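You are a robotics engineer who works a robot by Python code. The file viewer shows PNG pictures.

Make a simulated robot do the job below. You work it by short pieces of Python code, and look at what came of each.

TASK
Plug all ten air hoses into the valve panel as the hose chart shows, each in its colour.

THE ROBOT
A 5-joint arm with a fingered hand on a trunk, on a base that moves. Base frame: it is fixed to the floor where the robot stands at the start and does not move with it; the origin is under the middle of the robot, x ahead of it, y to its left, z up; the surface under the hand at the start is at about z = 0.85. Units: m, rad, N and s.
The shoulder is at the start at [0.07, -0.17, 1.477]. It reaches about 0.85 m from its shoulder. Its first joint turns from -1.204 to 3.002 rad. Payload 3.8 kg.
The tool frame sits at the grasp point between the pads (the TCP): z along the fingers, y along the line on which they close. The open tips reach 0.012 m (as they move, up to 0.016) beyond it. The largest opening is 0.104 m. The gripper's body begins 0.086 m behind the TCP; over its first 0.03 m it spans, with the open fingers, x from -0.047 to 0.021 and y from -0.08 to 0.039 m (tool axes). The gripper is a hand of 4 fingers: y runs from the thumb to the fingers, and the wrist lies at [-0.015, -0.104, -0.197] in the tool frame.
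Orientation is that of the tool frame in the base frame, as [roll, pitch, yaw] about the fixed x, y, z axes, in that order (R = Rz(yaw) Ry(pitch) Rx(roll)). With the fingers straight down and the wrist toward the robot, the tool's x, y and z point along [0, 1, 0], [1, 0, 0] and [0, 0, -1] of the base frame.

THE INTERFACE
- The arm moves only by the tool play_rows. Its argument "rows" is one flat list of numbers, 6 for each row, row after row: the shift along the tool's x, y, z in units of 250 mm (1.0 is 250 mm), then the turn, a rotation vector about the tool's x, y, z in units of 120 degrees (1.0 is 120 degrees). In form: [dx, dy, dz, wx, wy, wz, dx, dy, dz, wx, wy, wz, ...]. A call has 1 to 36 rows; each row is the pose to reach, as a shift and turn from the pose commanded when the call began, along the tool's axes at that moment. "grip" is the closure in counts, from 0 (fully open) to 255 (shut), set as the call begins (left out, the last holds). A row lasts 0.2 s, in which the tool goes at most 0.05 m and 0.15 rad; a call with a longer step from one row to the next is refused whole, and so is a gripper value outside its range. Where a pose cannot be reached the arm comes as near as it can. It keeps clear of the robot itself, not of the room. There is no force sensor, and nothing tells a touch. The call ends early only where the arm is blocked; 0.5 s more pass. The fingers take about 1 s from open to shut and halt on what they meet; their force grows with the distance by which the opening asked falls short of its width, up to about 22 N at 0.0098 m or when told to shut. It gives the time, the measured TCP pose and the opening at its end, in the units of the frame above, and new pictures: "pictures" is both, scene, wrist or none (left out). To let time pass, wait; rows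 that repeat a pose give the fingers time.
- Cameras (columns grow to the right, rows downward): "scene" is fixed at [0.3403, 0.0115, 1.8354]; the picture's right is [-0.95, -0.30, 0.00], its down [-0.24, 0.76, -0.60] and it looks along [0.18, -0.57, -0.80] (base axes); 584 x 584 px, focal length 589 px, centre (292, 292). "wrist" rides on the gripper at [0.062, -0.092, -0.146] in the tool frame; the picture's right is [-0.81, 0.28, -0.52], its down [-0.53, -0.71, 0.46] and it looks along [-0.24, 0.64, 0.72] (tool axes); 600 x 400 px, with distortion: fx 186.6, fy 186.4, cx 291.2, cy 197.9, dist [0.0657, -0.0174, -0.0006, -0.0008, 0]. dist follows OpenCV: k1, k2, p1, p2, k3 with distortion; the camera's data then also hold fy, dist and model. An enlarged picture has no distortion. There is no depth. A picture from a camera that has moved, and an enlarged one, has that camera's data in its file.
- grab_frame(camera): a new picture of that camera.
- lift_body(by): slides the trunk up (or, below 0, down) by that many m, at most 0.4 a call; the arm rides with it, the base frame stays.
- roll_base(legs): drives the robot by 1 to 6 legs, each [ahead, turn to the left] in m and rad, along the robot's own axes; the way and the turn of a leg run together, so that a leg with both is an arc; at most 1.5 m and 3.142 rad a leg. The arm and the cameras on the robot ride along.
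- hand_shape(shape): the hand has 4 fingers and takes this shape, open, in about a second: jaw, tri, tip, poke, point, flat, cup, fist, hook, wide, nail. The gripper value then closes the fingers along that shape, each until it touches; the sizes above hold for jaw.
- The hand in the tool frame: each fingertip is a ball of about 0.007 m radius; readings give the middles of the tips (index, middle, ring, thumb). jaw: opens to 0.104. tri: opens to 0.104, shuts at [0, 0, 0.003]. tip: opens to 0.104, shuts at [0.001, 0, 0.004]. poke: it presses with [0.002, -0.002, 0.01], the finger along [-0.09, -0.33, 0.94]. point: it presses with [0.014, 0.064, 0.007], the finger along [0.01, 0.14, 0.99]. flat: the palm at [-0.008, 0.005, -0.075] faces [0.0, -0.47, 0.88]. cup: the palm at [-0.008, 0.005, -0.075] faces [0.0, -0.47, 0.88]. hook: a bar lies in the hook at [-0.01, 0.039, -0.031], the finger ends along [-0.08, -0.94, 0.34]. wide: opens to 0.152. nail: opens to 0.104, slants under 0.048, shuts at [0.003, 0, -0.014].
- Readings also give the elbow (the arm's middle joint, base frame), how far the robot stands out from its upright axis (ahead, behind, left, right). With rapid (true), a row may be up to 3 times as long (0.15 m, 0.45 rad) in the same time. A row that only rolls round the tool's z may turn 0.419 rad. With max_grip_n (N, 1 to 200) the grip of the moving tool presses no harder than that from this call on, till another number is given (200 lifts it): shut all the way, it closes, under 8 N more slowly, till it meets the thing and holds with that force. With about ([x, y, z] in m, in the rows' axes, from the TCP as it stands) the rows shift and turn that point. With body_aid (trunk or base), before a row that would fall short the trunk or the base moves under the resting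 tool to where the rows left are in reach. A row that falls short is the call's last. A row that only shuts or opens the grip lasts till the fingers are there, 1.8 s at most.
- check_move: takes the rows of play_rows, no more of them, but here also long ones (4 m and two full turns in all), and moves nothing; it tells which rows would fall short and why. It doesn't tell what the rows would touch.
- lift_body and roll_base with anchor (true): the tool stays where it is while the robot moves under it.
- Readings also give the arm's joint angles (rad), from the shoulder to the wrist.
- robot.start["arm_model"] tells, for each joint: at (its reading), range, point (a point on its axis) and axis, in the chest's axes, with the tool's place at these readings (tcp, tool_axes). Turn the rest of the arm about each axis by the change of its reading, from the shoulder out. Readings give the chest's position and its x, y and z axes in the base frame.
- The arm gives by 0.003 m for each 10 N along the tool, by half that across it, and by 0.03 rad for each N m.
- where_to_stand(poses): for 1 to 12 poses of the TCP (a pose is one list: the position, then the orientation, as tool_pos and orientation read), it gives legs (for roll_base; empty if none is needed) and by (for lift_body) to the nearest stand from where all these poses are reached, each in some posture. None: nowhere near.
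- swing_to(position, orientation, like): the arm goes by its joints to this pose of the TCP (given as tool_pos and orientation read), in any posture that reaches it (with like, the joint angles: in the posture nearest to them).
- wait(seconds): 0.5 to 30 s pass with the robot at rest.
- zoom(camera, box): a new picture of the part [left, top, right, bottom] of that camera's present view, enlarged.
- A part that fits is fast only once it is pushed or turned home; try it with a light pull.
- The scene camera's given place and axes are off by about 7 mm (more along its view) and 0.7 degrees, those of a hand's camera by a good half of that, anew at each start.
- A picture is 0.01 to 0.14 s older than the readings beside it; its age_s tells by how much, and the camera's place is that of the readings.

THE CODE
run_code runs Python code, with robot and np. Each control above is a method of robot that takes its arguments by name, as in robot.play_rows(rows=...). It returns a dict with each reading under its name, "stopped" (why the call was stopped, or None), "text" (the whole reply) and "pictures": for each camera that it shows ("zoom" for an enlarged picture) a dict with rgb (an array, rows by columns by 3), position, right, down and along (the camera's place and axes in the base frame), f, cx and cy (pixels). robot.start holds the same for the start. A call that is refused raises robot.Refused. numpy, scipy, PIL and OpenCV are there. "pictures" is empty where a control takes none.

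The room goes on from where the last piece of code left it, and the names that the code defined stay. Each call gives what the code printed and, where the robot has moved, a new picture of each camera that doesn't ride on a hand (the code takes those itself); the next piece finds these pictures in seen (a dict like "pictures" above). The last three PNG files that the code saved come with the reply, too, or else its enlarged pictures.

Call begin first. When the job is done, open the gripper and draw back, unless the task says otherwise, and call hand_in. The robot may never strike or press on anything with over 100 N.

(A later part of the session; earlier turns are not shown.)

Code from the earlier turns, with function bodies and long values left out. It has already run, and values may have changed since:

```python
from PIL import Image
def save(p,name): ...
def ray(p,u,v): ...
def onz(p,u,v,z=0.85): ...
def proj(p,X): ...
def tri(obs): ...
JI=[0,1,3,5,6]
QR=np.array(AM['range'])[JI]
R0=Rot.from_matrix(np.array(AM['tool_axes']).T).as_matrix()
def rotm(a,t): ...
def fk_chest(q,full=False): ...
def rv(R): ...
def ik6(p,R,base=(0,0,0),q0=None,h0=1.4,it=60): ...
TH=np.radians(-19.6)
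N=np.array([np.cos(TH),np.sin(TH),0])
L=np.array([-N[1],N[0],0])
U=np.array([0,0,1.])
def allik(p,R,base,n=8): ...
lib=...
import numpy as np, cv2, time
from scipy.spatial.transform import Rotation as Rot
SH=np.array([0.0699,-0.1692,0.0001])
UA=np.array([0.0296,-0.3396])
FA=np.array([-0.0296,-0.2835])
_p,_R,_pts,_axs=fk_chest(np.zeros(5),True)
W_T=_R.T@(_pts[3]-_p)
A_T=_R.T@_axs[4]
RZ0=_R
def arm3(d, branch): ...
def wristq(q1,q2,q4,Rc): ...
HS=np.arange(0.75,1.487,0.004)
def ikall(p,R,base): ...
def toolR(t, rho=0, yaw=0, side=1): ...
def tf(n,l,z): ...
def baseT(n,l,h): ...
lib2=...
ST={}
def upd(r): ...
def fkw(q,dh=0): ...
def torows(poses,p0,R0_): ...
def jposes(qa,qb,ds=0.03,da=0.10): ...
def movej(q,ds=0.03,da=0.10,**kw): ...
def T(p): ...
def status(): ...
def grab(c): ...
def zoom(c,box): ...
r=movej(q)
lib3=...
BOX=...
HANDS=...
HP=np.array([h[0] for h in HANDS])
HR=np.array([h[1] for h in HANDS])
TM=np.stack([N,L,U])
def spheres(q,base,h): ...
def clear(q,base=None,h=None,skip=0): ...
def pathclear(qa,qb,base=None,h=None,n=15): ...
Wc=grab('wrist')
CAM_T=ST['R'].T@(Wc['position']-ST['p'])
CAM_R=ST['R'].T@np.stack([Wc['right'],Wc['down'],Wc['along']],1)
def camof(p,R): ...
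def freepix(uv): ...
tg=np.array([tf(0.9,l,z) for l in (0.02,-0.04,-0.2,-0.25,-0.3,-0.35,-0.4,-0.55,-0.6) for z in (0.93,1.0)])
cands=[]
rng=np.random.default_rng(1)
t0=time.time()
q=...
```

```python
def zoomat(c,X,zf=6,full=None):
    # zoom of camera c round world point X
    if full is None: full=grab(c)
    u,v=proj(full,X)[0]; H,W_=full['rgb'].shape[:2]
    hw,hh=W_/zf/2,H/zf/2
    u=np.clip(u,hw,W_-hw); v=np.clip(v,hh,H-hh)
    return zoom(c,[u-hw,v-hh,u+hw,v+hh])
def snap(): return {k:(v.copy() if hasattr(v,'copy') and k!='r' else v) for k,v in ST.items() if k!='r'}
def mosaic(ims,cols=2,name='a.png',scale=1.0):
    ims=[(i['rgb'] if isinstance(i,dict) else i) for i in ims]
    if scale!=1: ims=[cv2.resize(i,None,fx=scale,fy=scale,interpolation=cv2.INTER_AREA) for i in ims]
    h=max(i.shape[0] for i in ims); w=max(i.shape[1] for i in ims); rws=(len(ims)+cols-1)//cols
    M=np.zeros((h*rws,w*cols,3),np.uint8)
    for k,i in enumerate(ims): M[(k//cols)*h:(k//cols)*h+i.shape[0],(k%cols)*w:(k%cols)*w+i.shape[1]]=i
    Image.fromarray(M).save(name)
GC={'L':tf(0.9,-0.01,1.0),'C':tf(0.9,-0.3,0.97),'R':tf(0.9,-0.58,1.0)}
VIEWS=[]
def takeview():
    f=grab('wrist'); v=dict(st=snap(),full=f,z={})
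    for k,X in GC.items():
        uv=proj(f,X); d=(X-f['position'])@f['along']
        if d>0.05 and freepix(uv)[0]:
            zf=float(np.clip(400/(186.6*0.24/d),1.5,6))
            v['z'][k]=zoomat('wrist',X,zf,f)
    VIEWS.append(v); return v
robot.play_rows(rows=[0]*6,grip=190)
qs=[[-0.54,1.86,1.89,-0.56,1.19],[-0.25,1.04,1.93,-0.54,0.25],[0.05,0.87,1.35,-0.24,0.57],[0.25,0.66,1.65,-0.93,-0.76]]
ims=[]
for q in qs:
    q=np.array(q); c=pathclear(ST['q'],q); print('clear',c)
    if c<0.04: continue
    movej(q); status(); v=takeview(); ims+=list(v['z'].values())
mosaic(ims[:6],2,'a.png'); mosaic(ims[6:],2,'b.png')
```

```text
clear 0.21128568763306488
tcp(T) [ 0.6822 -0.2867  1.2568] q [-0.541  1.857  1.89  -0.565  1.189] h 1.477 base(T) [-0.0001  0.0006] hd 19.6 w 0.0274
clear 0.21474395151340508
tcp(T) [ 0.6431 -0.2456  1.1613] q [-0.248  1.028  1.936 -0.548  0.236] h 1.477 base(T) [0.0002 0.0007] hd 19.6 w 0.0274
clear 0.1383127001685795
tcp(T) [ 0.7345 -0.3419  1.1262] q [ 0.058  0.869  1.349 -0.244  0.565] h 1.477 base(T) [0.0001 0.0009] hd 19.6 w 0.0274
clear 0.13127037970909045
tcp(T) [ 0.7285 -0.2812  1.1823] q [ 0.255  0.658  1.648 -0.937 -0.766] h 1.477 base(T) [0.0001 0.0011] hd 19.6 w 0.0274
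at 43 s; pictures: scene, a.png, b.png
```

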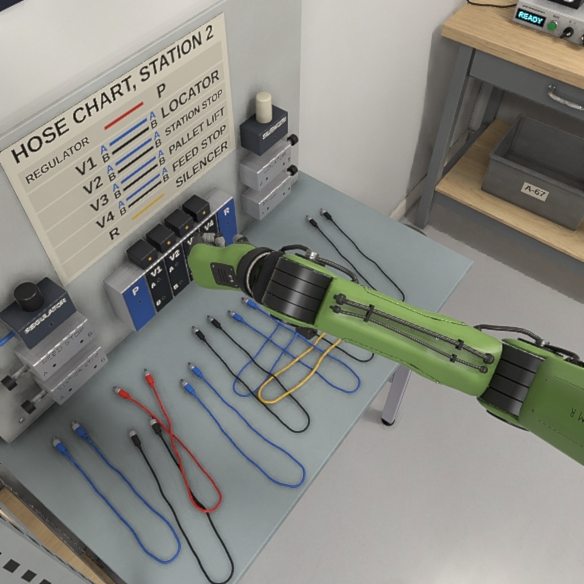

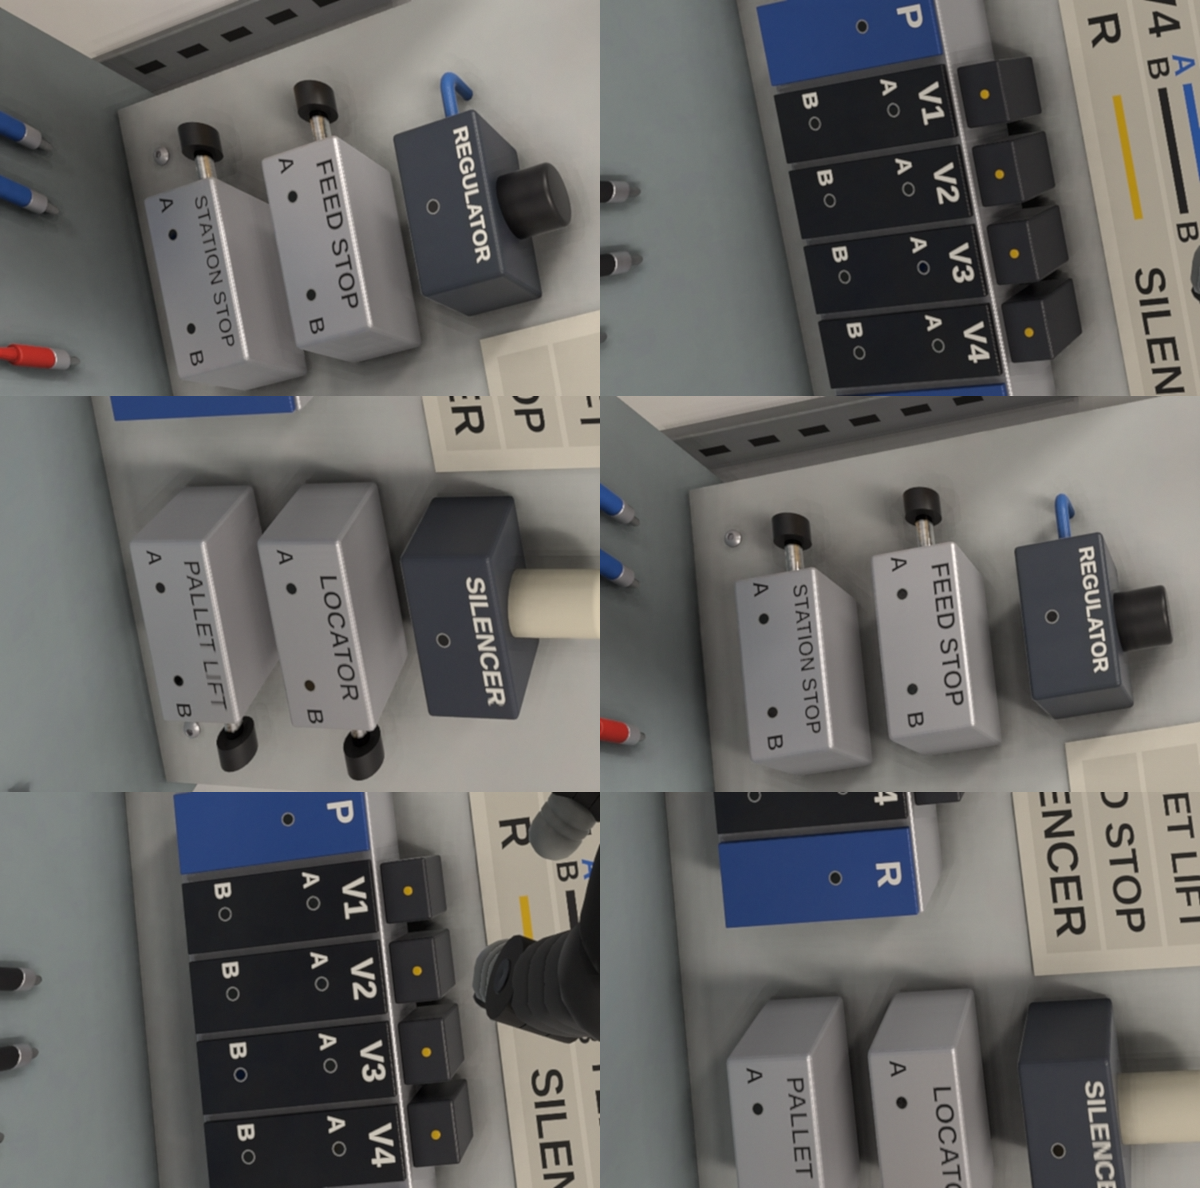

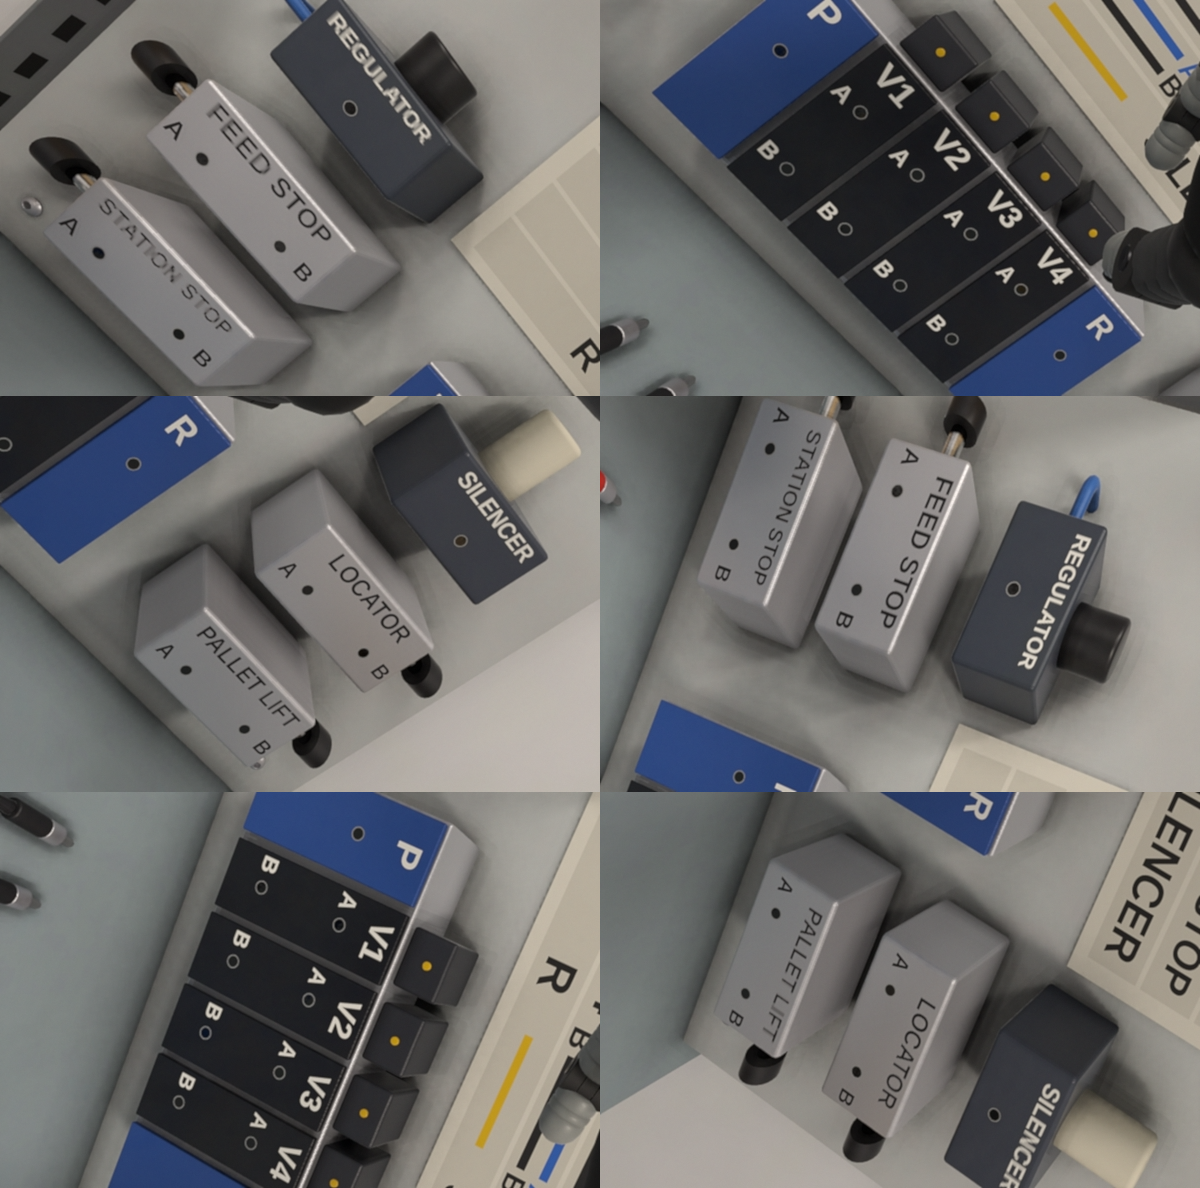

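```python
qs=[[0.06,0.92,0.84,0.77,-1.45],[0.24,0.81,1.02,0.17,-0.65],[0.14,0.37,1.26,0.08,-0.12],[0.14,0.6,1.77,-0.69,1.12],[-0.21,0.97,1.41,-0.69,2.8],[-0.9,1.96,1.1,-0.03,2.38],[-0.48,1.75,1.15,0.54,0.74],[-0.86,1.55,1.01,0.97,-1.78]]
for q in qs:
    q=np.array(q); c=pathclear(ST['q'],q); print('clear',c)
    if c<0.04: continue
    movej(q); status(); v=takeview(); print(list(v['z']))
clk={0:{'L':dict(STA=(173,234),STB=(191,328),FDA=(292,196),FDB=(311,295),REG=(433,207)),
 'C':dict(P=(262,26),V1A=(294,110),V1B=(215,123),V2A=(309,189),V2B=(230,200),V3A=(324,267),V3B=(245,276),V4A=(338,346),V4B=(259,352)),
 'R':dict(PLA=(160,192),PLB=(178,285),LOA=(291,192),LOB=(310,289),SIL=(443,244))},
 1:{'R':dict(R=(235,86))},
 2:{'L':dict(STA=(99,252),STB=(179,334),FDA=(202,159),FDB=(280,246),REG=(350,108)),
 'C':dict(P=(180,50),V1A=(260,112),V1B=(187,168),V2A=(317,175),V2B=(245,229),V3A=(371,233),V3B=(300,285),V4A=(421,289),V4B=(352,339),R=(460,355)),
 'R':dict(PLA=(186,274),PLB=(244,333),LOA=(307,194),LOB=(363,257),SIL=(461,145))}}
ob={}
for i,d in clk.items():
    for g,dd in d.items():
        for k,uv in dd.items(): ob.setdefault(k,[]).append((VIEWS[i]['z'][g],*uv))
PORT={}
for k,o in ob.items():
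    X,e=tri(o); PORT[k]=X; print(k,T(X),np.round(e,4))
```

```text
clear 0.10788231920177263
tcp(T) [ 0.7116 -0.4234  1.1884] q [ 0.058  0.922  0.834  0.778 -1.443] h 1.477 base(T) [0.0002 0.001 ] hd 19.6 w 0.0274
['L', 'C', 'R']
clear 0.09405808010195058
tcp(T) [ 0.7214 -0.4211  1.186 ] q [ 0.077  0.909  0.855  0.717 -1.361] h 1.477 base(T) [0.0002 0.0009] hd 19.6 w 0.0274
['L', 'C', 'R']
clear 0.13701573832843197
tcp(T) [ 0.7139 -0.1218  1.0426] q [ 0.134  0.372  1.267  0.077 -0.115] h 1.477 base(T) [0.0002 0.0008] hd 19.6 w 0.0274
['L', 'C']
clear 0.15114582200020843
tcp(T) [ 0.7116 -0.1444  1.1857] q [ 0.14   0.599  1.773 -0.693  1.115] h 1.477 base(T) [0.0001 0.0009] hd 19.6 w 0.0274
['L', 'C']
clear 0.16309561953456003
tcp(T) [ 0.6541 -0.4336  1.0706] q [-0.22   0.974  1.415 -0.688  2.815] h 1.477 base(T) [0.0002 0.001 ] hd 19.6 w 0.0274
['C', 'R']
clear 0.15525979460435305
tcp(T) [ 0.7337 -0.4826  1.2266] q [-0.909  1.969  1.103 -0.045  2.388] h 1.477 base(T) [0.0004 0.0011] hd 19.6 w 0.0274
['C']
clear 0.1534370147090053
tcp(T) [ 0.7177 -0.4238  1.2906] q [-0.482  1.752  1.147  0.546  0.74 ] h 1.477 base(T) [0.0001 0.0008] hd 19.6 w 0.0274
['L', 'C', 'R']
clear 0.20199842814147906
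tcp(T) [ 0.5727 -0.4394  1.1462] q [-0.86   1.552  1.012  0.965 -1.777] h 1.476 base(T) [0.0005 0.0009] hd 19.6 w 0.0274
['L', 'C', 'R']
STA [ 0.8818 -0.023   0.9316] [0.0025 0.0025]
STB [ 0.8816 -0.0785  0.9311] [0.0025 0.0025]
FDA [ 0.881  -0.0235  1.0154] [0.0024 0.0024]
FDB [ 0.8787 -0.08    1.0167] [0.0022 0.0022]
REG [ 0.8791 -0.0524  1.1   ] [0.002 0.002]
P [ 0.8751 -0.201   0.9943] [0.0022 0.0022]
V1A [ 0.8738 -0.2499  1.0048] [0.0018 0.0018]
V1B [ 0.8718 -0.2498  0.9542] [0.0021 0.0021]
V2A [ 0.8715 -0.2944  1.006 ] [0.0017 0.0017]
V2B [ 0.87   -0.2941  0.9552] [0.002 0.002]
V3A [ 0.8676 -0.3376  1.0088] [0.0016 0.0016]
V3B [ 0.8662 -0.3372  0.9583] [0.0017 0.0017]
V4A [ 0.865  -0.3809  1.0097] [0.0011 0.0011]
V4B [ 0.8622 -0.3797  0.961 ] [0.0016 0.0016]
PLA [ 0.8611 -0.5417  0.9462] [0.0002 0.0002]
PLB [ 0.8628 -0.5961  0.9444] [0. 0.]
LOA [ 0.8655 -0.5453  1.023 ] [0.0005 0.0005]
LOB [ 0.8666 -0.6001  1.0222] [0.0004 0.0004]
SIL [ 0.8672 -0.5742  1.1031] [0.0006 0.0006]
R [ 0.979  -0.4869  0.9381] [0.0013 0.0013]
at 74 s; pictures: scene, 092_zoom.png, 093_zoom.png, 094_zoom.png
```

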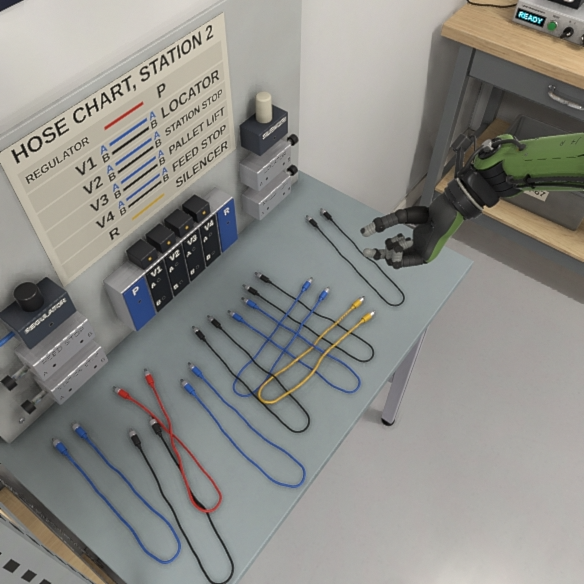

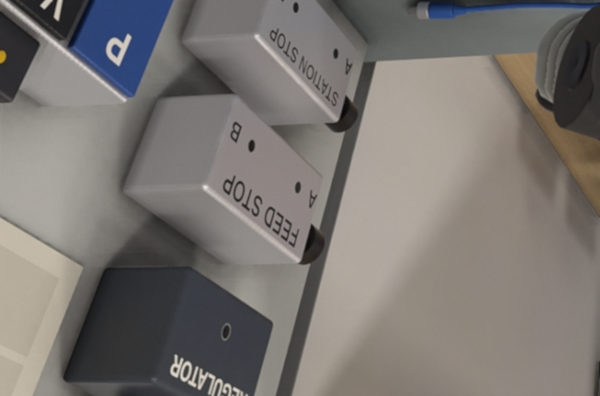

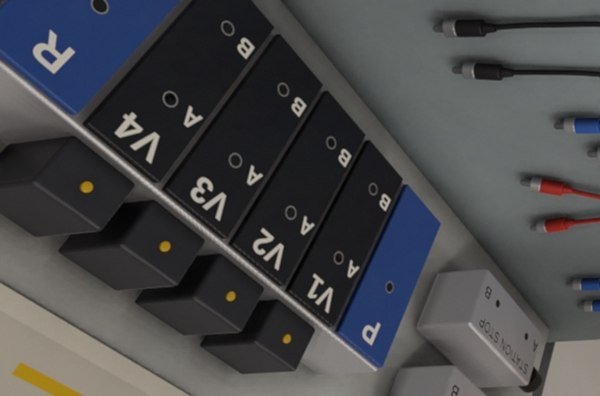

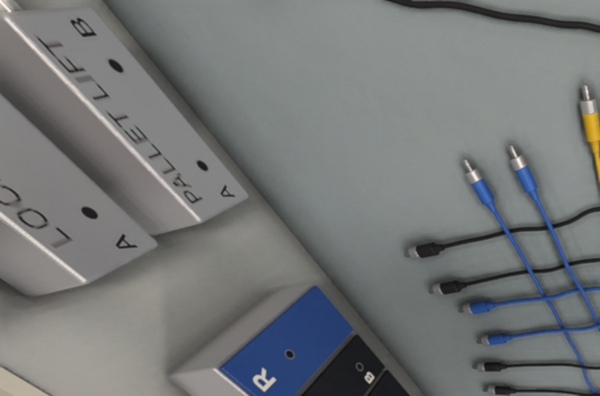

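```python
from scipy.optimize import least_squares, minimize
from scipy.ndimage import map_coordinates, gaussian_filter
clk[11]={'L':dict(FDB=(251,146),FDA=(297,187),REG=(226,331),STA=(335,53)),
 'C':dict(V4A=(170,99),V4B=(227,28),V3A=(235,160),V3B=(283,89),V2A=(290,213),V2B=(331,143),V1A=(338,258),V1B=(373,189),P=(389,287),STB=(497,303),STA=(522,336)),
 'R':dict(PLB=(116,66),PLA=(202,166),LOA=(90,213),R=(290,354),V4B=(359,367))}
print({k:v for k,v in VIEWS[11]['z']['R'].items() if k!='rgb'}); print({k:v for k,v in VIEWS[11]['full'].items() if k!='rgb'})
NAMES=list(PORT)
def camR(p): return Rot.from_matrix(np.stack([p['right'],p['down'],p['along']],1)).as_matrix()
def corr(p,he,dp=None):
    # picture p with corrected mounting he (camera axes), plus optional pose fix dp (world shift, world rotvec)
    M=camR(p); pos=np.array(p['position'])+M@he[:3]; M=M@Rot.from_rotvec(he[3:6]).as_matrix()
    if dp is not None:
        pos=pos+dp[:3]; M=Rot.from_rotvec(dp[3:6]).as_matrix()@M
    o=dict(p); o.update(position=pos,right=M[:,0],down=M[:,1],along=M[:,2]); return o
def BA(OBS,he0,nv,sp=0.0005,sr=0.002,sig=0.5):
    def unpack(x): return x[:6],x[6:66].reshape(20,3),x[66:].reshape(nv,6)
    grp={}
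    for i,g,k,uv in OBS: grp.setdefault((i,g),[]).append((NAMES.index(k),uv))
    def res(x):
        he,X,dp=unpack(x); r=[]
        for (i,g),l in grp.items():
            c=corr(VIEWS[i]['z'][g],he,dp[i]); r.append((proj(c,X[[a for a,b in l]])-np.array([b for a,b in l])).ravel()/sig)
        return np.concatenate(r+[(dp[:,:3]/sp).ravel(),(dp[:,3:]/sr).ravel(),he[:3]/0.005,he[3:]/0.01])
    x0=np.r_[he0,np.array([PORT[k] for k in NAMES]).ravel(),np.zeros(nv*6)]
    s=least_squares(res,x0,x_scale=0.001,loss='soft_l1',f_scale=2)
    he,X,dp=unpack(s.x); r=res(s.x)[:2*len(OBS)]*sig
    return he,X,dp,r
OBS=[(i,g,k,np.array(uv,float)) for i,d in clk.items() for g,dd in d.items() for k,uv in dd.items()]
HE,X,dp,r_=BA(OBS,np.zeros(6),len(VIEWS))
print(HE,np.std(r_)); print(dp[[0,1,2,11]])
for k,x in zip(NAMES,X): PORT[k]=x; print(k,T(x))
```

```text
{'position': array([ 0.3022, -0.7317,  1.2448]), 'right': array([-0.8372,  0.5433, -0.0623]), 'down': array([0.334 , 0.5981, 0.7286]), 'along': array([ 0.4331,  0.5892, -0.6822]), 'f': 424.6, 'cx': 645.3, 'cy': 426.0, 'age_s': 0.021}
{'position': array([ 0.3022, -0.7317,  1.2448]), 'right': array([-0.8372,  0.5433, -0.0623]), 'down': array([0.334 , 0.5981, 0.7286]), 'along': array([ 0.4331,  0.5892, -0.6822]), 'f': 186.6, 'cx': 291.2, 'cy': 197.9, 'fy': 186.4, 'dist': array([ 0.0657, -0.0174, -0.0006, -0.0008,  0.    ]), 'model': 'radial', 'age_s': 0.021}
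[ 0.0008  0.0044  0.0005 -0.0081  0.0009 -0.0019] 0.36378199621432916
[[-0.0001 -0.     -0.      0.0002 -0.0006 -0.001 ]
 [ 0.     -0.0001  0.0002 -0.0011 -0.001  -0.0001]
 [ 0.0001  0.0001 -0.0001  0.0004  0.0013  0.0016]
 [-0.      0.     -0.      0.0002  0.0004 -0.0004]]
STA [ 0.8868 -0.0276  0.9252]
STB [ 0.8856 -0.084   0.9254]
FDA [ 0.886  -0.028   1.0104]
FDB [ 0.8846 -0.0845  1.0111]
REG [ 0.8848 -0.0566  1.0957]
P [ 0.884  -0.2067  0.9858]
V1A [ 0.8834 -0.2568  0.996 ]
V1B [ 0.8832 -0.2568  0.9422]
V2A [ 0.8829 -0.3028  0.9961]
V2B [ 0.8826 -0.3028  0.9422]
V3A [ 0.8825 -0.3487  0.9961]
V3B [ 0.8826 -0.3488  0.9418]
V4A [ 0.8815 -0.3948  0.9962]
V4B [ 0.8818 -0.3949  0.9421]
PLA [ 0.8793 -0.5676  0.9268]
PLB [ 0.8787 -0.6235  0.9266]
LOA [ 0.8797 -0.5674  1.0112]
LOB [ 0.88   -0.6245  1.0109]
SIL [ 0.8784 -0.5944  1.0968]
R [ 0.8807 -0.4446  0.9864]
at 74 s; pictures: none, as the robot has not moved
```

```python
def gray(p): return p['rgb'].astype(np.float32)@np.array([0.33,0.34,0.33],np.float32)
def rectify(p,X,ax,ay,half,res,color=False):
    n=int(round(half[0]/res)); m=int(round(half[1]/res))
    gx,gy=np.meshgrid(np.arange(-n,n+1)*res,np.arange(-m,m+1)*res)
    P=X+gx[...,None]*ax+gy[...,None]*ay
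    uv=proj(p,P.reshape(-1,3)).reshape(gx.shape+(2,)).astype(np.float32)
    src=p['rgb'] if color else gray(p)
    return cv2.remap(src,uv[...,0]-PIXOFF,uv[...,1]-PIXOFF,cv2.INTER_CUBIC,borderMode=cv2.BORDER_CONSTANT,borderValue=0)
PIXOFF=0.0
def porttemplate(kind,res,half=0.0048):
    n=int(round(half/res)); g=np.arange(-n,n+1)*res; r=np.hypot(*np.meshgrid(g,g))
    if kind=='dark': t=(r>0.003).astype(np.float32)
    else: t=((r>0.0028)&(r<0.0037)).astype(np.float32)
    return gaussian_filter(t,0.0004/res)
def findport(p,k,search=0.004,X=None):
    X=PORT[k] if X is None else X
    uv=proj(p,X)[0]; H,W_=p['rgb'].shape[:2]
    if not(12<uv[0]<W_-12 and 12<uv[1]<H-12) or (X-p['position'])@p['along']<0.02: return None
    res=0.00015; half=search+0.0048
    I=rectify(p,X,-L,-U,(half,half),res); n=I.shape[0]//2
    t=porttemplate('dark' if k[:2] in('ST','FD','PL','LO') else 'ring',res)
    c=cv2.matchTemplate(I,t,cv2.TM_CCOEFF_NORMED); j,i=np.unravel_index(c.argmax(),c.shape)
    c0=np.array([i,j],float)+t.shape[0]//2
    th=np.linspace(0,2*np.pi,48,endpoint=False); rr=np.arange(0.0024,0.0045,0.00015)[:,None]/res
    def cost(cc): return map_coordinates(I,[cc[1]+rr*np.sin(th),cc[0]+rr*np.cos(th)],order=1,mode='nearest').var(1).sum()
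    s=minimize(cost,c0,method='Nelder-Mead',options=dict(initial_simplex=[c0,c0+[1,0],c0+[0,1]],xatol=0.02,fatol=1e-3))
    Xd=X+(s.x[0]-n)*res*-L+(s.x[1]-n)*res*-U
    return proj(p,Xd)[0],float(c.max()),np.linalg.norm(s.x-c0)*res,Xd
OBS=[]
for i,v in enumerate(VIEWS):
    for g,p in v['z'].items():
        c=corr(p,HE); s=''
        for k in NAMES:
            f=findport(c,k,0.0035)
            if f is None: continue
            s+=' %s:%.2f'%(k,f[1])
            if f[1]>0.6 and f[2]<0.0005: OBS.append((i,g,k,f[0]))
        #print(i,g,s)
print(len(OBS))
HE,X,dp,r_=BA(OBS,HE,len(VIEWS),sig=0.2)
print(HE,np.std(r_),np.abs(r_).max()); print(dp*1000)
for k,x in zip(NAMES,X): PORT[k]=x; print(k,T(x))
A=np.c_[np.ones(20),(X@TM.T)[:,1:]]; co=np.linalg.lstsq(A,X@N,rcond=None)[0]; print(co,(A@co-X@N)*1000)
```

```text
192
[ 0.0026  0.0045 -0.0007 -0.0083 -0.0002 -0.0004] 0.05787739504928894 0.22338085190642687
[[-0.392  -0.8609  0.1876  0.3702 -0.5107 -0.7909]
 [-0.027   0.0306  0.6252 -1.8462  0.18   -0.487 ]
 [ 0.1228 -0.0021 -0.4379 -0.2237  0.1137  0.689 ]
 [-0.344   0.0939 -0.8675  0.6672  1.8946 -0.88  ]
 [ 0.6087  0.3296 -0.2197  0.2001  1.2876 -1.1954]
 [-0.1789  0.5592 -0.0871 -0.2846 -0.4118  0.5363]
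 [ 0.0734 -0.5579 -0.0694  0.8344 -0.1196 -0.5555]
 [-0.282   1.3761  0.3088  0.4758 -0.0695  0.1802]
 [ 0.5627 -0.5624 -0.4873  0.5587  0.5921 -1.3012]
 [-0.2768 -0.3133  0.5372 -0.7723 -0.5429 -0.2131]
 [-0.095   0.3564  0.093  -0.7243 -0.6027  0.165 ]
 [ 0.3386 -0.1401  0.3027  0.3036 -0.2876 -0.1132]]
STA [ 0.8852 -0.0286  0.927 ]
STB [ 0.8845 -0.0846  0.9271]
FDA [ 0.8852 -0.0286  1.0121]
FDB [ 0.8845 -0.0846  1.0121]
REG [ 0.8848 -0.0567  1.0971]
P [ 0.8808 -0.2082  0.9803]
V1A [ 0.8825 -0.2575  0.9971]
V1B [ 0.8825 -0.2575  0.9431]
V2A [ 0.8819 -0.3035  0.9971]
V2B [ 0.8819 -0.3035  0.9431]
V3A [ 0.8813 -0.3495  0.9972]
V3B [ 0.8813 -0.3495  0.9432]
V4A [ 0.8807 -0.3955  0.9972]
V4B [ 0.8807 -0.3955  0.9432]
PLA [ 0.8787 -0.5685  0.9271]
PLB [ 0.878  -0.6245  0.9272]
LOA [ 0.8788 -0.5684  1.0122]
LOB [ 0.8781 -0.6245  1.0122]
SIL [ 0.8785 -0.5964  1.0972]
R [ 0.8794 -0.4399  0.9919]
[0.8848 0.0117 0.0005] [-0.2817 -0.2778 -0.2063 -0.1849 -0.155   2.0615 -0.2072 -0.2129 -0.1564 -0.1594 -0.1119 -0.1068 -0.0643 -0.0807 -0.1251 -0.0451 -0.1191 -0.1384 -0.1753
  0.7471]
at 74 s; pictures: none, as the robot has not moved
```

```python
TH=TH-0.0117
N=np.array([np.cos(TH),np.sin(TH),0]); L=np.array([-N[1],N[0],0]); TM=np.stack([N,L,U])
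NF=np.mean([PORT[k]@N for k in NAMES if k not in('P','R')]); print(NF)
def porttemplate(kind,res,half=0.0048):
    n=int(round(half/res)); g=np.arange(-n,n+1)*res; r=np.hypot(*np.meshgrid(g,g))
    if kind=='dark': t=(r>0.003).astype(np.float32)
    elif kind=='ring': t=((r>0.0028)&(r<0.0037)).astype(np.float32)
    else: t=((r>0.0028)&(r<0.0037))*0.5+(r>0.0028)*0.5
    return gaussian_filter(t.astype(np.float32),0.0004/res)
def pkind(k): return 'dark' if k[:2] in('ST','FD','PL','LO') else ('ring' if k[0]=='V' else 'mid')
def findport(p,k,search=0.004,X=None):
    X=PORT[k] if X is None else X
    uv=proj(p,X)[0]; H,W_=p['rgb'].shape[:2]
    if not(12<uv[0]<W_-12 and 12<uv[1]<H-12) or (X-p['position'])@p['along']<0.02: return None
    res=0.00015; half=search+0.0048
    I=rectify(p,X,-L,-U,(half,half),res); n=I.shape[0]//2
    t=porttemplate(pkind(k),res)
    c=cv2.matchTemplate(I,t,cv2.TM_CCOEFF_NORMED); j,i=np.unravel_index(c.argmax(),c.shape)
    c0=np.array([i,j],float)+t.shape[0]//2
    th=np.linspace(0,2*np.pi,48,endpoint=False); rr=np.arange(0.0024,0.0045,0.00015)[:,None]/res
    def cost(cc): return map_coordinates(I,[cc[1]+rr*np.sin(th),cc[0]+rr*np.cos(th)],order=1,mode='nearest').var(1).sum()
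    s=minimize(cost,c0,method='Nelder-Mead',options=dict(initial_simplex=[c0,c0+[1,0],c0+[0,1]],xatol=0.02,fatol=1e-3))
    Xd=X+(s.x[0]-n)*res*-L+(s.x[1]-n)*res*-U
    return proj(p,Xd)[0],float(c.max()),np.linalg.norm(s.x-c0)*res,Xd
PORT['P']=tf(NF,T(PORT['V1A'])[1]+0.05,0.987); PORT['R']=tf(NF,T(PORT['V4A'])[1]-0.05,0.987)
OBS=[]
for i,v in enumerate(VIEWS):
    for g,p in v['z'].items():
        c=corr(p,HE,dp[i])
        for k in NAMES:
            f=findport(c,k,0.002)
            if f is not None and f[1]>0.6 and f[2]<0.0005: OBS.append((i,g,k,f[0]))
print(len(OBS))
HE,X,dp,r_=BA(OBS,HE,len(VIEWS),sp=0.0005,sr=0.0009,sig=0.1)
print(HE,np.std(r_),np.abs(r_).max())
for k,x in zip(NAMES,X): PORT[k]=x; print(k,T(x))
# scene camera
SZ=[zoomat('scene',GC[g],4) for g in 'LCR']
c=corr(VIEWS[2]['z']['C'],HE,dp[2]); c2=corr(VIEWS[2]['z']['L'],HE,dp[2])
mosaic([rectify(c,PORT['V2A'],-L,-U,(0.01,0.01),0.00005,True),rectify(c2,PORT['FDB'],-L,-U,(0.01,0.01),0.00005,True),rectify(c,PORT['P'],-L,-U,(0.01,0.01),0.00005,True)],3,'a.png')
ims=[]
for p in SZ:
    im=p['rgb'].copy()
    for k in NAMES:
        u,v=proj(p,PORT[k])[0]; cv2.circle(im,(int(u),int(v)),2,(255,0,0),-1)
    ims.append(im)
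mosaic(ims,3,'b.png')
```

```text
0.8853722072478054
228
[ 0.0026  0.0046 -0.0008 -0.0079 -0.     -0.0006] 0.058077046406736374 0.22037305009621377
STA [ 0.8855 -0.0181  0.9269]
STB [ 0.8854 -0.0741  0.927 ]
FDA [ 0.8854 -0.0181  1.012 ]
FDB [ 0.8854 -0.0741  1.012 ]
REG [ 0.8855 -0.0461  1.0971]
P [ 0.8854 -0.1971  0.9871]
V1A [ 0.8854 -0.2471  0.9971]
V1B [ 0.8854 -0.2471  0.9431]
V2A [ 0.8854 -0.2931  0.9972]
V2B [ 0.8853 -0.2931  0.9432]
V3A [ 0.8853 -0.3391  0.9972]
V3B [ 0.8853 -0.3391  0.9432]
V4A [ 0.8853 -0.3851  0.9973]
V4B [ 0.8853 -0.3851  0.9433]
PLA [ 0.8853 -0.558   0.9273]
PLB [ 0.8853 -0.614   0.9274]
LOA [ 0.8853 -0.558   1.0124]
LOB [ 0.8853 -0.614   1.0124]
SIL [ 0.8854 -0.5859  1.0974]
R [ 0.8853 -0.435   0.9873]
at 74 s; pictures: a.png, b.png
```

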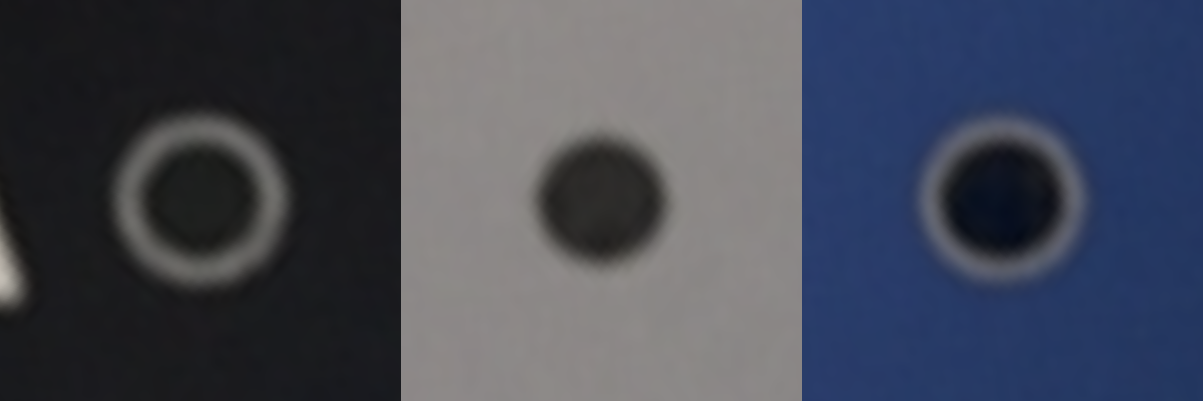

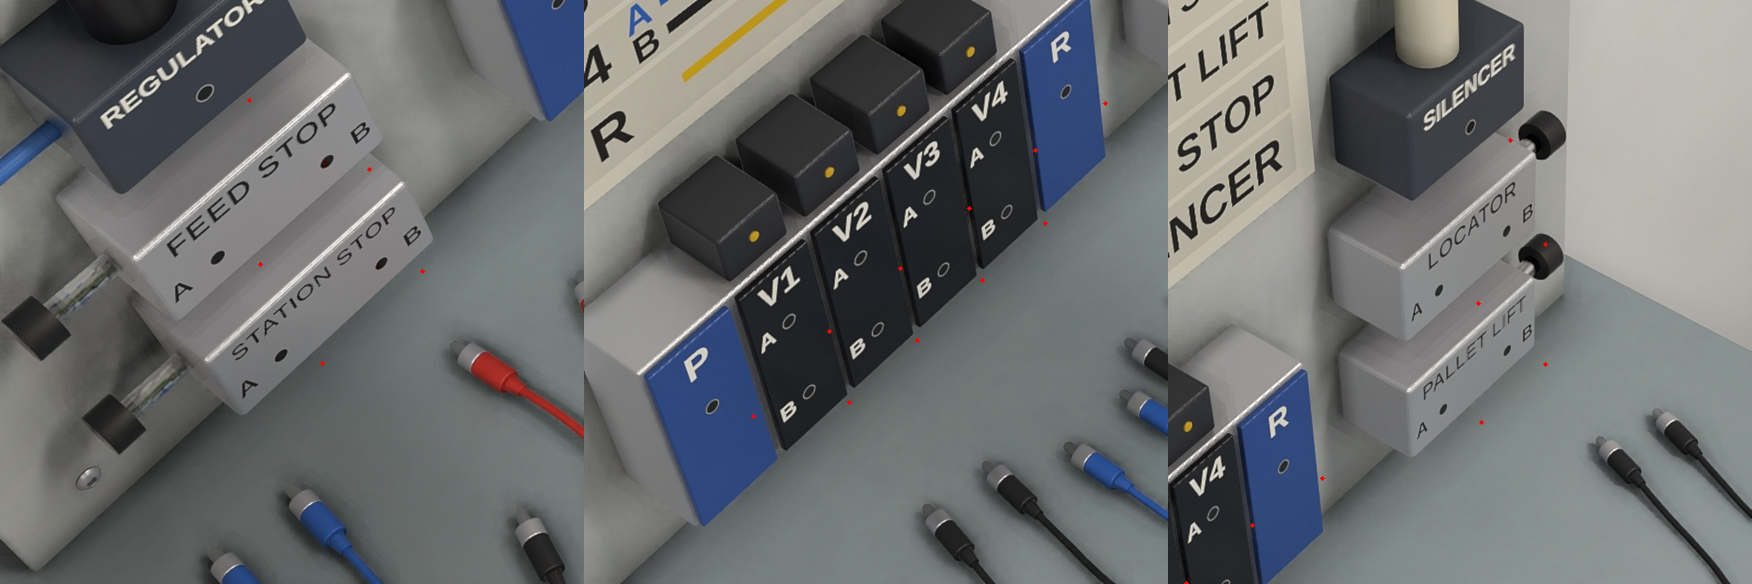

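```python
SOB=[(0,'REG',(205,93)),(0,'FDA',(217,258)),(0,'FDB',(327,161)),(0,'STA',(281,356)),(0,'STB',(381,263)),(1,'P',(128,406)),(1,'V1B',(225,391)),(1,'V4A',(411,138)),(1,'R',(481,92)),(2,'SIL',(302,127)),(2,'LOA',(270,290)),(2,'PLB',(339,350))]
def fitscene(SOB,x0):
    f=lambda x:np.concatenate([proj(corr(SZ[i],x),PORT[k])[0]-uv for i,k,uv in SOB])
    s=least_squares(f,x0,x_scale=0.001); return s.x,s.fun
HS_,r_=fitscene(SOB,np.zeros(6)); print(HS_,r_.std())
SOB=[]
for i,p in enumerate(SZ):
    for k in NAMES:
        f=findport(corr(p,HS_),k,0.002)
        if f is not None and f[1]>0.6: SOB.append((i,k,f[0]))
SE,r_=fitscene(SOB,HS_); print(len(SOB),SE,r_.std())
def sgrab(): return corr(grab('scene'),SE)
def topview(nr=(0.45,0.95),lr=(0.15,-0.78),z=0.853,res=0.0007,cam='scene',he=None,tiles=3):
    f=grab(cam); H,W_=f['rgb'].shape[:2]; he=SE if cam=='scene' else HE
    X=tf(np.mean(nr),np.mean(lr),z); half=(abs(lr[0]-lr[1])/2,abs(nr[0]-nr[1])/2)
    out=rectify(corr(f,he),X,-L,-N,half,res,True)
    for i in range(tiles):
        for j in range(tiles):
            p=corr(zoom(cam,[max(0,W_*i/tiles-4),max(0,H*j/tiles-4),min(W_,W_*(i+1)/tiles+4),min(H,H*(j+1)/tiles+4)]),he)
            im=rectify(p,X,-L,-N,half,res,True); m=cv2.erode((im.sum(2)>0).astype(np.uint8),np.ones((5,5),np.uint8))>0
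            out[m]=im[m]
    return grid(out,X,half,res)
def grid(out,X,half,res,step=0.05):
    out=out.copy(); n0=X@N+half[1]; l0=X@L+half[0]
    for l in np.arange(np.floor(l0/step)*step,l0-2*half[0],-step):
        u=int(round((l0-l)/res)); cv2.line(out,(u,0),(u,8),(255,255,0),1); cv2.putText(out,'%.2f'%l,(u-18,22),0,0.4,(255,255,0),1)
    for n in np.arange(np.floor(n0/step)*step,n0-2*half[1],-step):
        v=int(round((n0-n)/res)); cv2.line(out,(0,v),(8,v),(255,255,0),1); cv2.putText(out,'%.2f'%n,(10,v+4),0,0.4,(255,255,0),1)
    return out
TV0=topview(); Image.fromarray(TV0).save('a.png')
p=corr(zoom('scene',[0,0,260,290]),SE)
Image.fromarray(rectify(p,tf(0.935,-0.32,1.23),-L,-U,(0.22,0.19),0.0006,True)).save('b.png')
```

```text
[ 0.0035 -0.003   0.0003 -0.0079  0.0133  0.0032] 0.3409258468020282
22 [ 0.0043 -0.0031  0.0003 -0.0081  0.0126  0.0029] 0.04676462030813456
at 74 s; pictures: a.png, b.png
```

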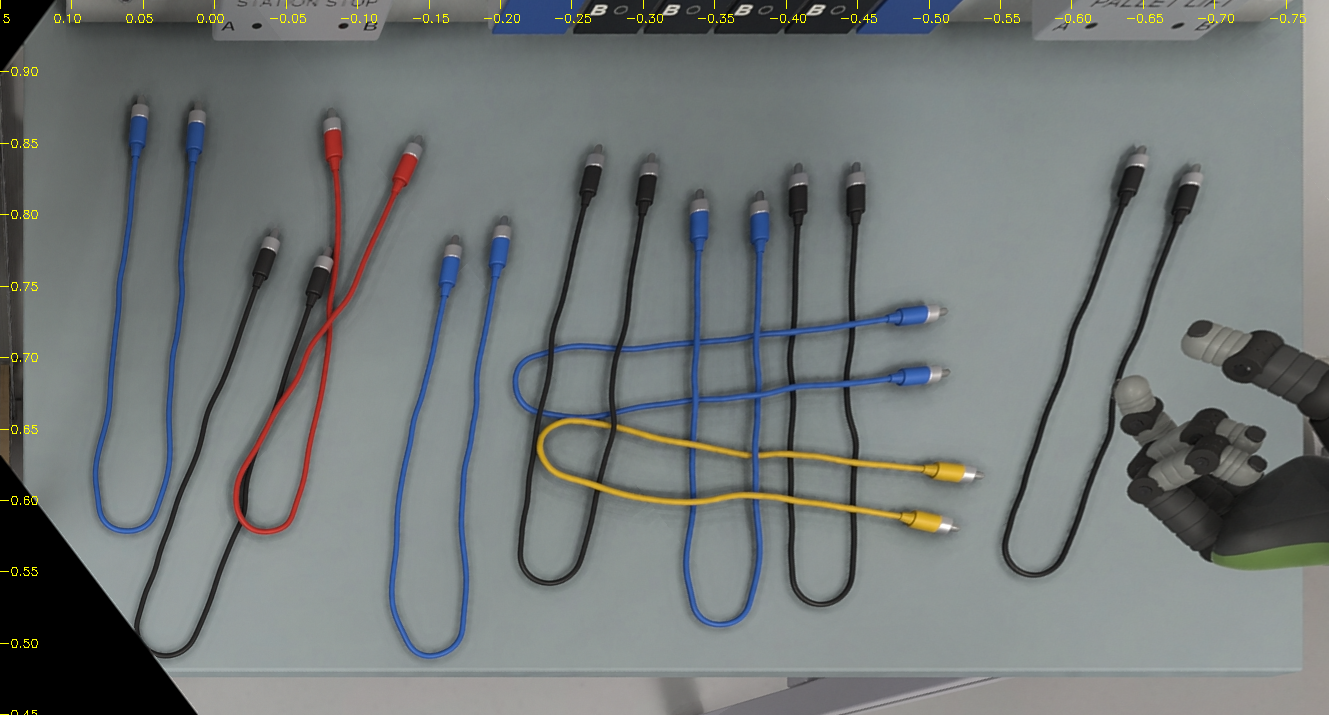

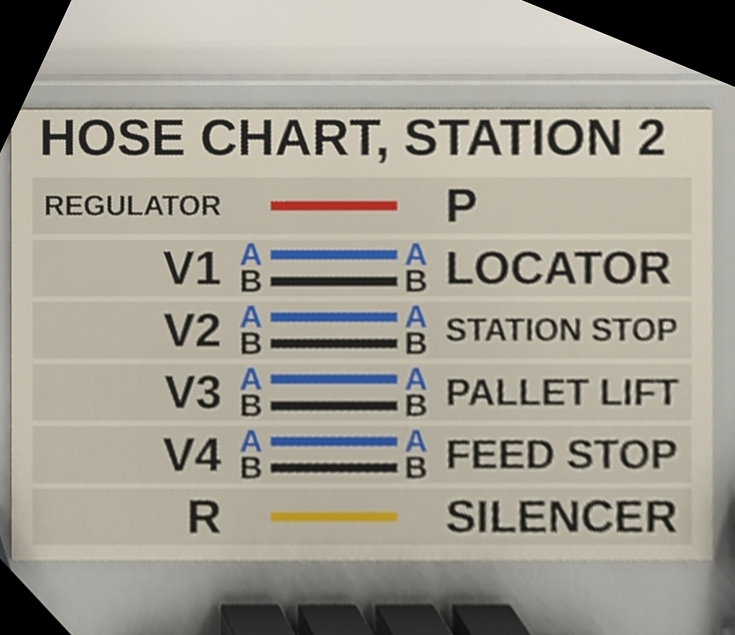

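```python
BOX={'table':([0.478,-0.765,0.0],[1.05,0.135,0.85]),'panel':([0.93,-0.73,0.8],[1.1,0.10,1.42]),'blocks':([0.885,-0.68,0.89],[1.0,0.05,1.17]),'rack':([0.47,0.145,0],[1.1,1.2,2.0])}
def score(q,h,base):
    m=min((q-QR[:,0]).min(),(QR[:,1]-q).min())
    c=clear(q,base,h,skip=9)
    return m,min(c.values())
def portposes(k,base,t=30,rhos=(0,10,20,30,-10),back=0.03):
    out=[]
    for rho in rhos:
        for q,h in ikall(PORT[k]-back*N,toolR(np.radians(t),np.radians(rho)),base):
            m,c=score(q,h,base)
            if m>0.1 and c>0.01 and 1.0<h<1.46 and q[2]>0.4: out.append((rho,q,h,c))
    return out
print(toolR(0.5,0.3)@W_T@TM.T, toolR(0.5,0)@W_T@TM.T)
t0=time.time()
for k in ['STA','REG','V2B','V2A']:
  for nb in (0.17,):
    print(k,nb)
    for hd in range(15,106,15):
        s=''
        for lb in np.arange(-0.3,0.61,0.05):
            o=portposes(k,baseT(nb,PORT[k]@L+lb,np.radians(hd)),rhos=(0,-10,-20,-30,-40,10,20))
            s+=' %3d/%3d'%(o[0][0],100*o[0][2]) if o else '       .'
        print('%4d'%hd,s)
print(time.time()-t0)
```

```text
[-0.1078  0.0507  0.1894] [-0.1078  0.1044  0.166 ]
STA 0.17
  15        .       .       .       .       .       .       .       .       .       .       .  20/135       .  10/132       .       .       .       .       .
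  30        .       .       .       .       .       .       .       .  20/129  20/142  10/133  10/141       .       .       .       .       .       .       .
  45        .       .       .       .       .       .  20/139  10/132  10/141       .       .       .       .       .       .       .       .       .       .
  60        .       .       .  20/139  10/133  10/142       .       .       .       .       .       .       .       .       .       .       .       .       .
  75   20/139  10/134  10/144       .       .       .       .       .       .       .       .       .       .       .       .       .       .       .       .
  90        .       .       .       .       .       .       .       .       .       .       .       .       .       .       .       .       .       .       .
 105        .       .       .       .       .       .       .       .       .       .       .       .       .       .       .       .       .       .       .
REG 0.17
  15        .       .       .       .       .       .       .       .       .       .       .       .       .       .   0/134       .       .       .       .
  30        .       .       .       .       .       .       .       .       .       .       .   0/142       .       .       .       .       .       .       .
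  45        .       .       .       .       .       .       .       .       .       .       .       .       .       .       .       .       .       .       .
  60        .       .       .       .       .       .       .       .       .       .       .       .       .       .       .       .       .       .       .
  75        .       .       .       .       .       .       .       .       .       .       .       .       .       .       .       .       .       .       .
  90        .       .       .       .       .       .       .       .       .       .       .       .       .       .       .       .       .       .       .
 105        .       .       .       .       .       .       .       .       .       .       .       .       .       .       .       .       .       .       .
V2B 0.17
  15        .       .       .       .       .       .       .       .       .       .       .  20/136       .  10/134   0/110   0/130   0/135   0/137 -10/100
  30        .       .       .       .       .       .       .       .  20/130  20/144  10/135   0/127   0/135   0/140   0/144 -10/137 -10/139 -10/139 -20/131
  45        .       .       .       .       .       .  20/141  10/134  10/143   0/138   0/143 -10/138 -10/142 -10/144 -20/139 -20/140 -20/140 -30/134       .
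  60        .       .       .  20/140  10/134  10/144   0/140 -10/136 -10/142 -20/138 -20/142 -20/144 -30/140 -30/141 -30/142 -20/145       .       .       .
  75   20/141  10/136       .   0/142       . -10/145 -20/142       . -30/142 -30/145 -40/141 -40/142 -40/142 -40/142       .       .       .       .       .
  90    0/140 -10/138 -10/145 -20/143 -30/141 -30/145 -40/142 -40/144       .       .       .       .       .       .       .       .       .       .       .
 105        . -30/135 -40/135       .       .       .       .       .       .       .       .       .       .       .       .       .       .       .       .
V2A 0.17
  15        .       .       .       .       .       .       .       .       .       .       .  20/142       .  10/139   0/115   0/106   0/103   0/102   0/104
  30        .       .       .       .       .       .       .       .  20/136       .  10/140   0/132   0/141 -10/134 -10/139 -10/142 -10/144 -10/144 -20/136
  45        .       .       .       .       .       .       .  10/139       .   0/143 -10/139 -10/144 -20/140 -20/143 -20/145 -30/140 -30/140 -30/139       .
  60        .       .       .       .  10/140       .   0/145 -10/141       . -20/144 -30/140 -30/144 -40/140 -40/141 -40/142 -40/142       .       .       .
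  75        .  10/141       .       .       .       .       .       .       . -40/144       .       .       .       .       .       .       .       .       .
  90        . -10/144       .       .       .       .       .       .       .       .       .       .       .       .       .       .       .       .       .
 105        . -30/141 -40/140       .       .       .       .       .       .       .       .       .       .       .       .       .       .       .       .
2.3278980255126953
at 74 s; pictures: none, as the robot has not moved
```

```python
robot.play_rows(rows=[0]*6,grip=215)
r=upd(robot.wait(seconds=0.5)); print(r['fingertips'])
a=zoomat('scene',ST['p']+ST['R']@np.array([0,0,-0.03]),6)
b=zoomat('wrist',ST['p'],6)
mosaic([a,b],2,'a.png')
X=tf(0.6,-0.51,0.857)
p=corr(zoomat('scene',X,6),SE); pw=corr(zoomat('wrist',X,6),HE)
mosaic([grid(rectify(c,X,-L,-N,(0.04,0.04),0.00015,True),X,(0.04,0.04),0.00015,0.01) for c in (p,pw)],2,'b.png')
X=tf(0.71,-0.49,0.857)
p=corr(zoomat('scene',X,6),SE); pw=corr(zoomat('wrist',X,6),HE)
mosaic([grid(rectify(c,X,-L,-N,(0.04,0.04),0.00015,True),X,(0.04,0.04),0.00015,0.01) for c in (p,pw)],2,'c.png')
print(T(pw['position']),T(p['position']))
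```

```text
[[0.0007, 0.0148, 0.0042], [-0.0091, -0.0039, -0.0469], [-0.025, -0.0068, -0.0553], [0.0003, -0.0157, 0.0037]]
[ 0.5351 -0.5785  1.2486] [0.3135 0.124  1.837 ]
at 76 s; pictures: scene, a.png, b.png, c.png
```

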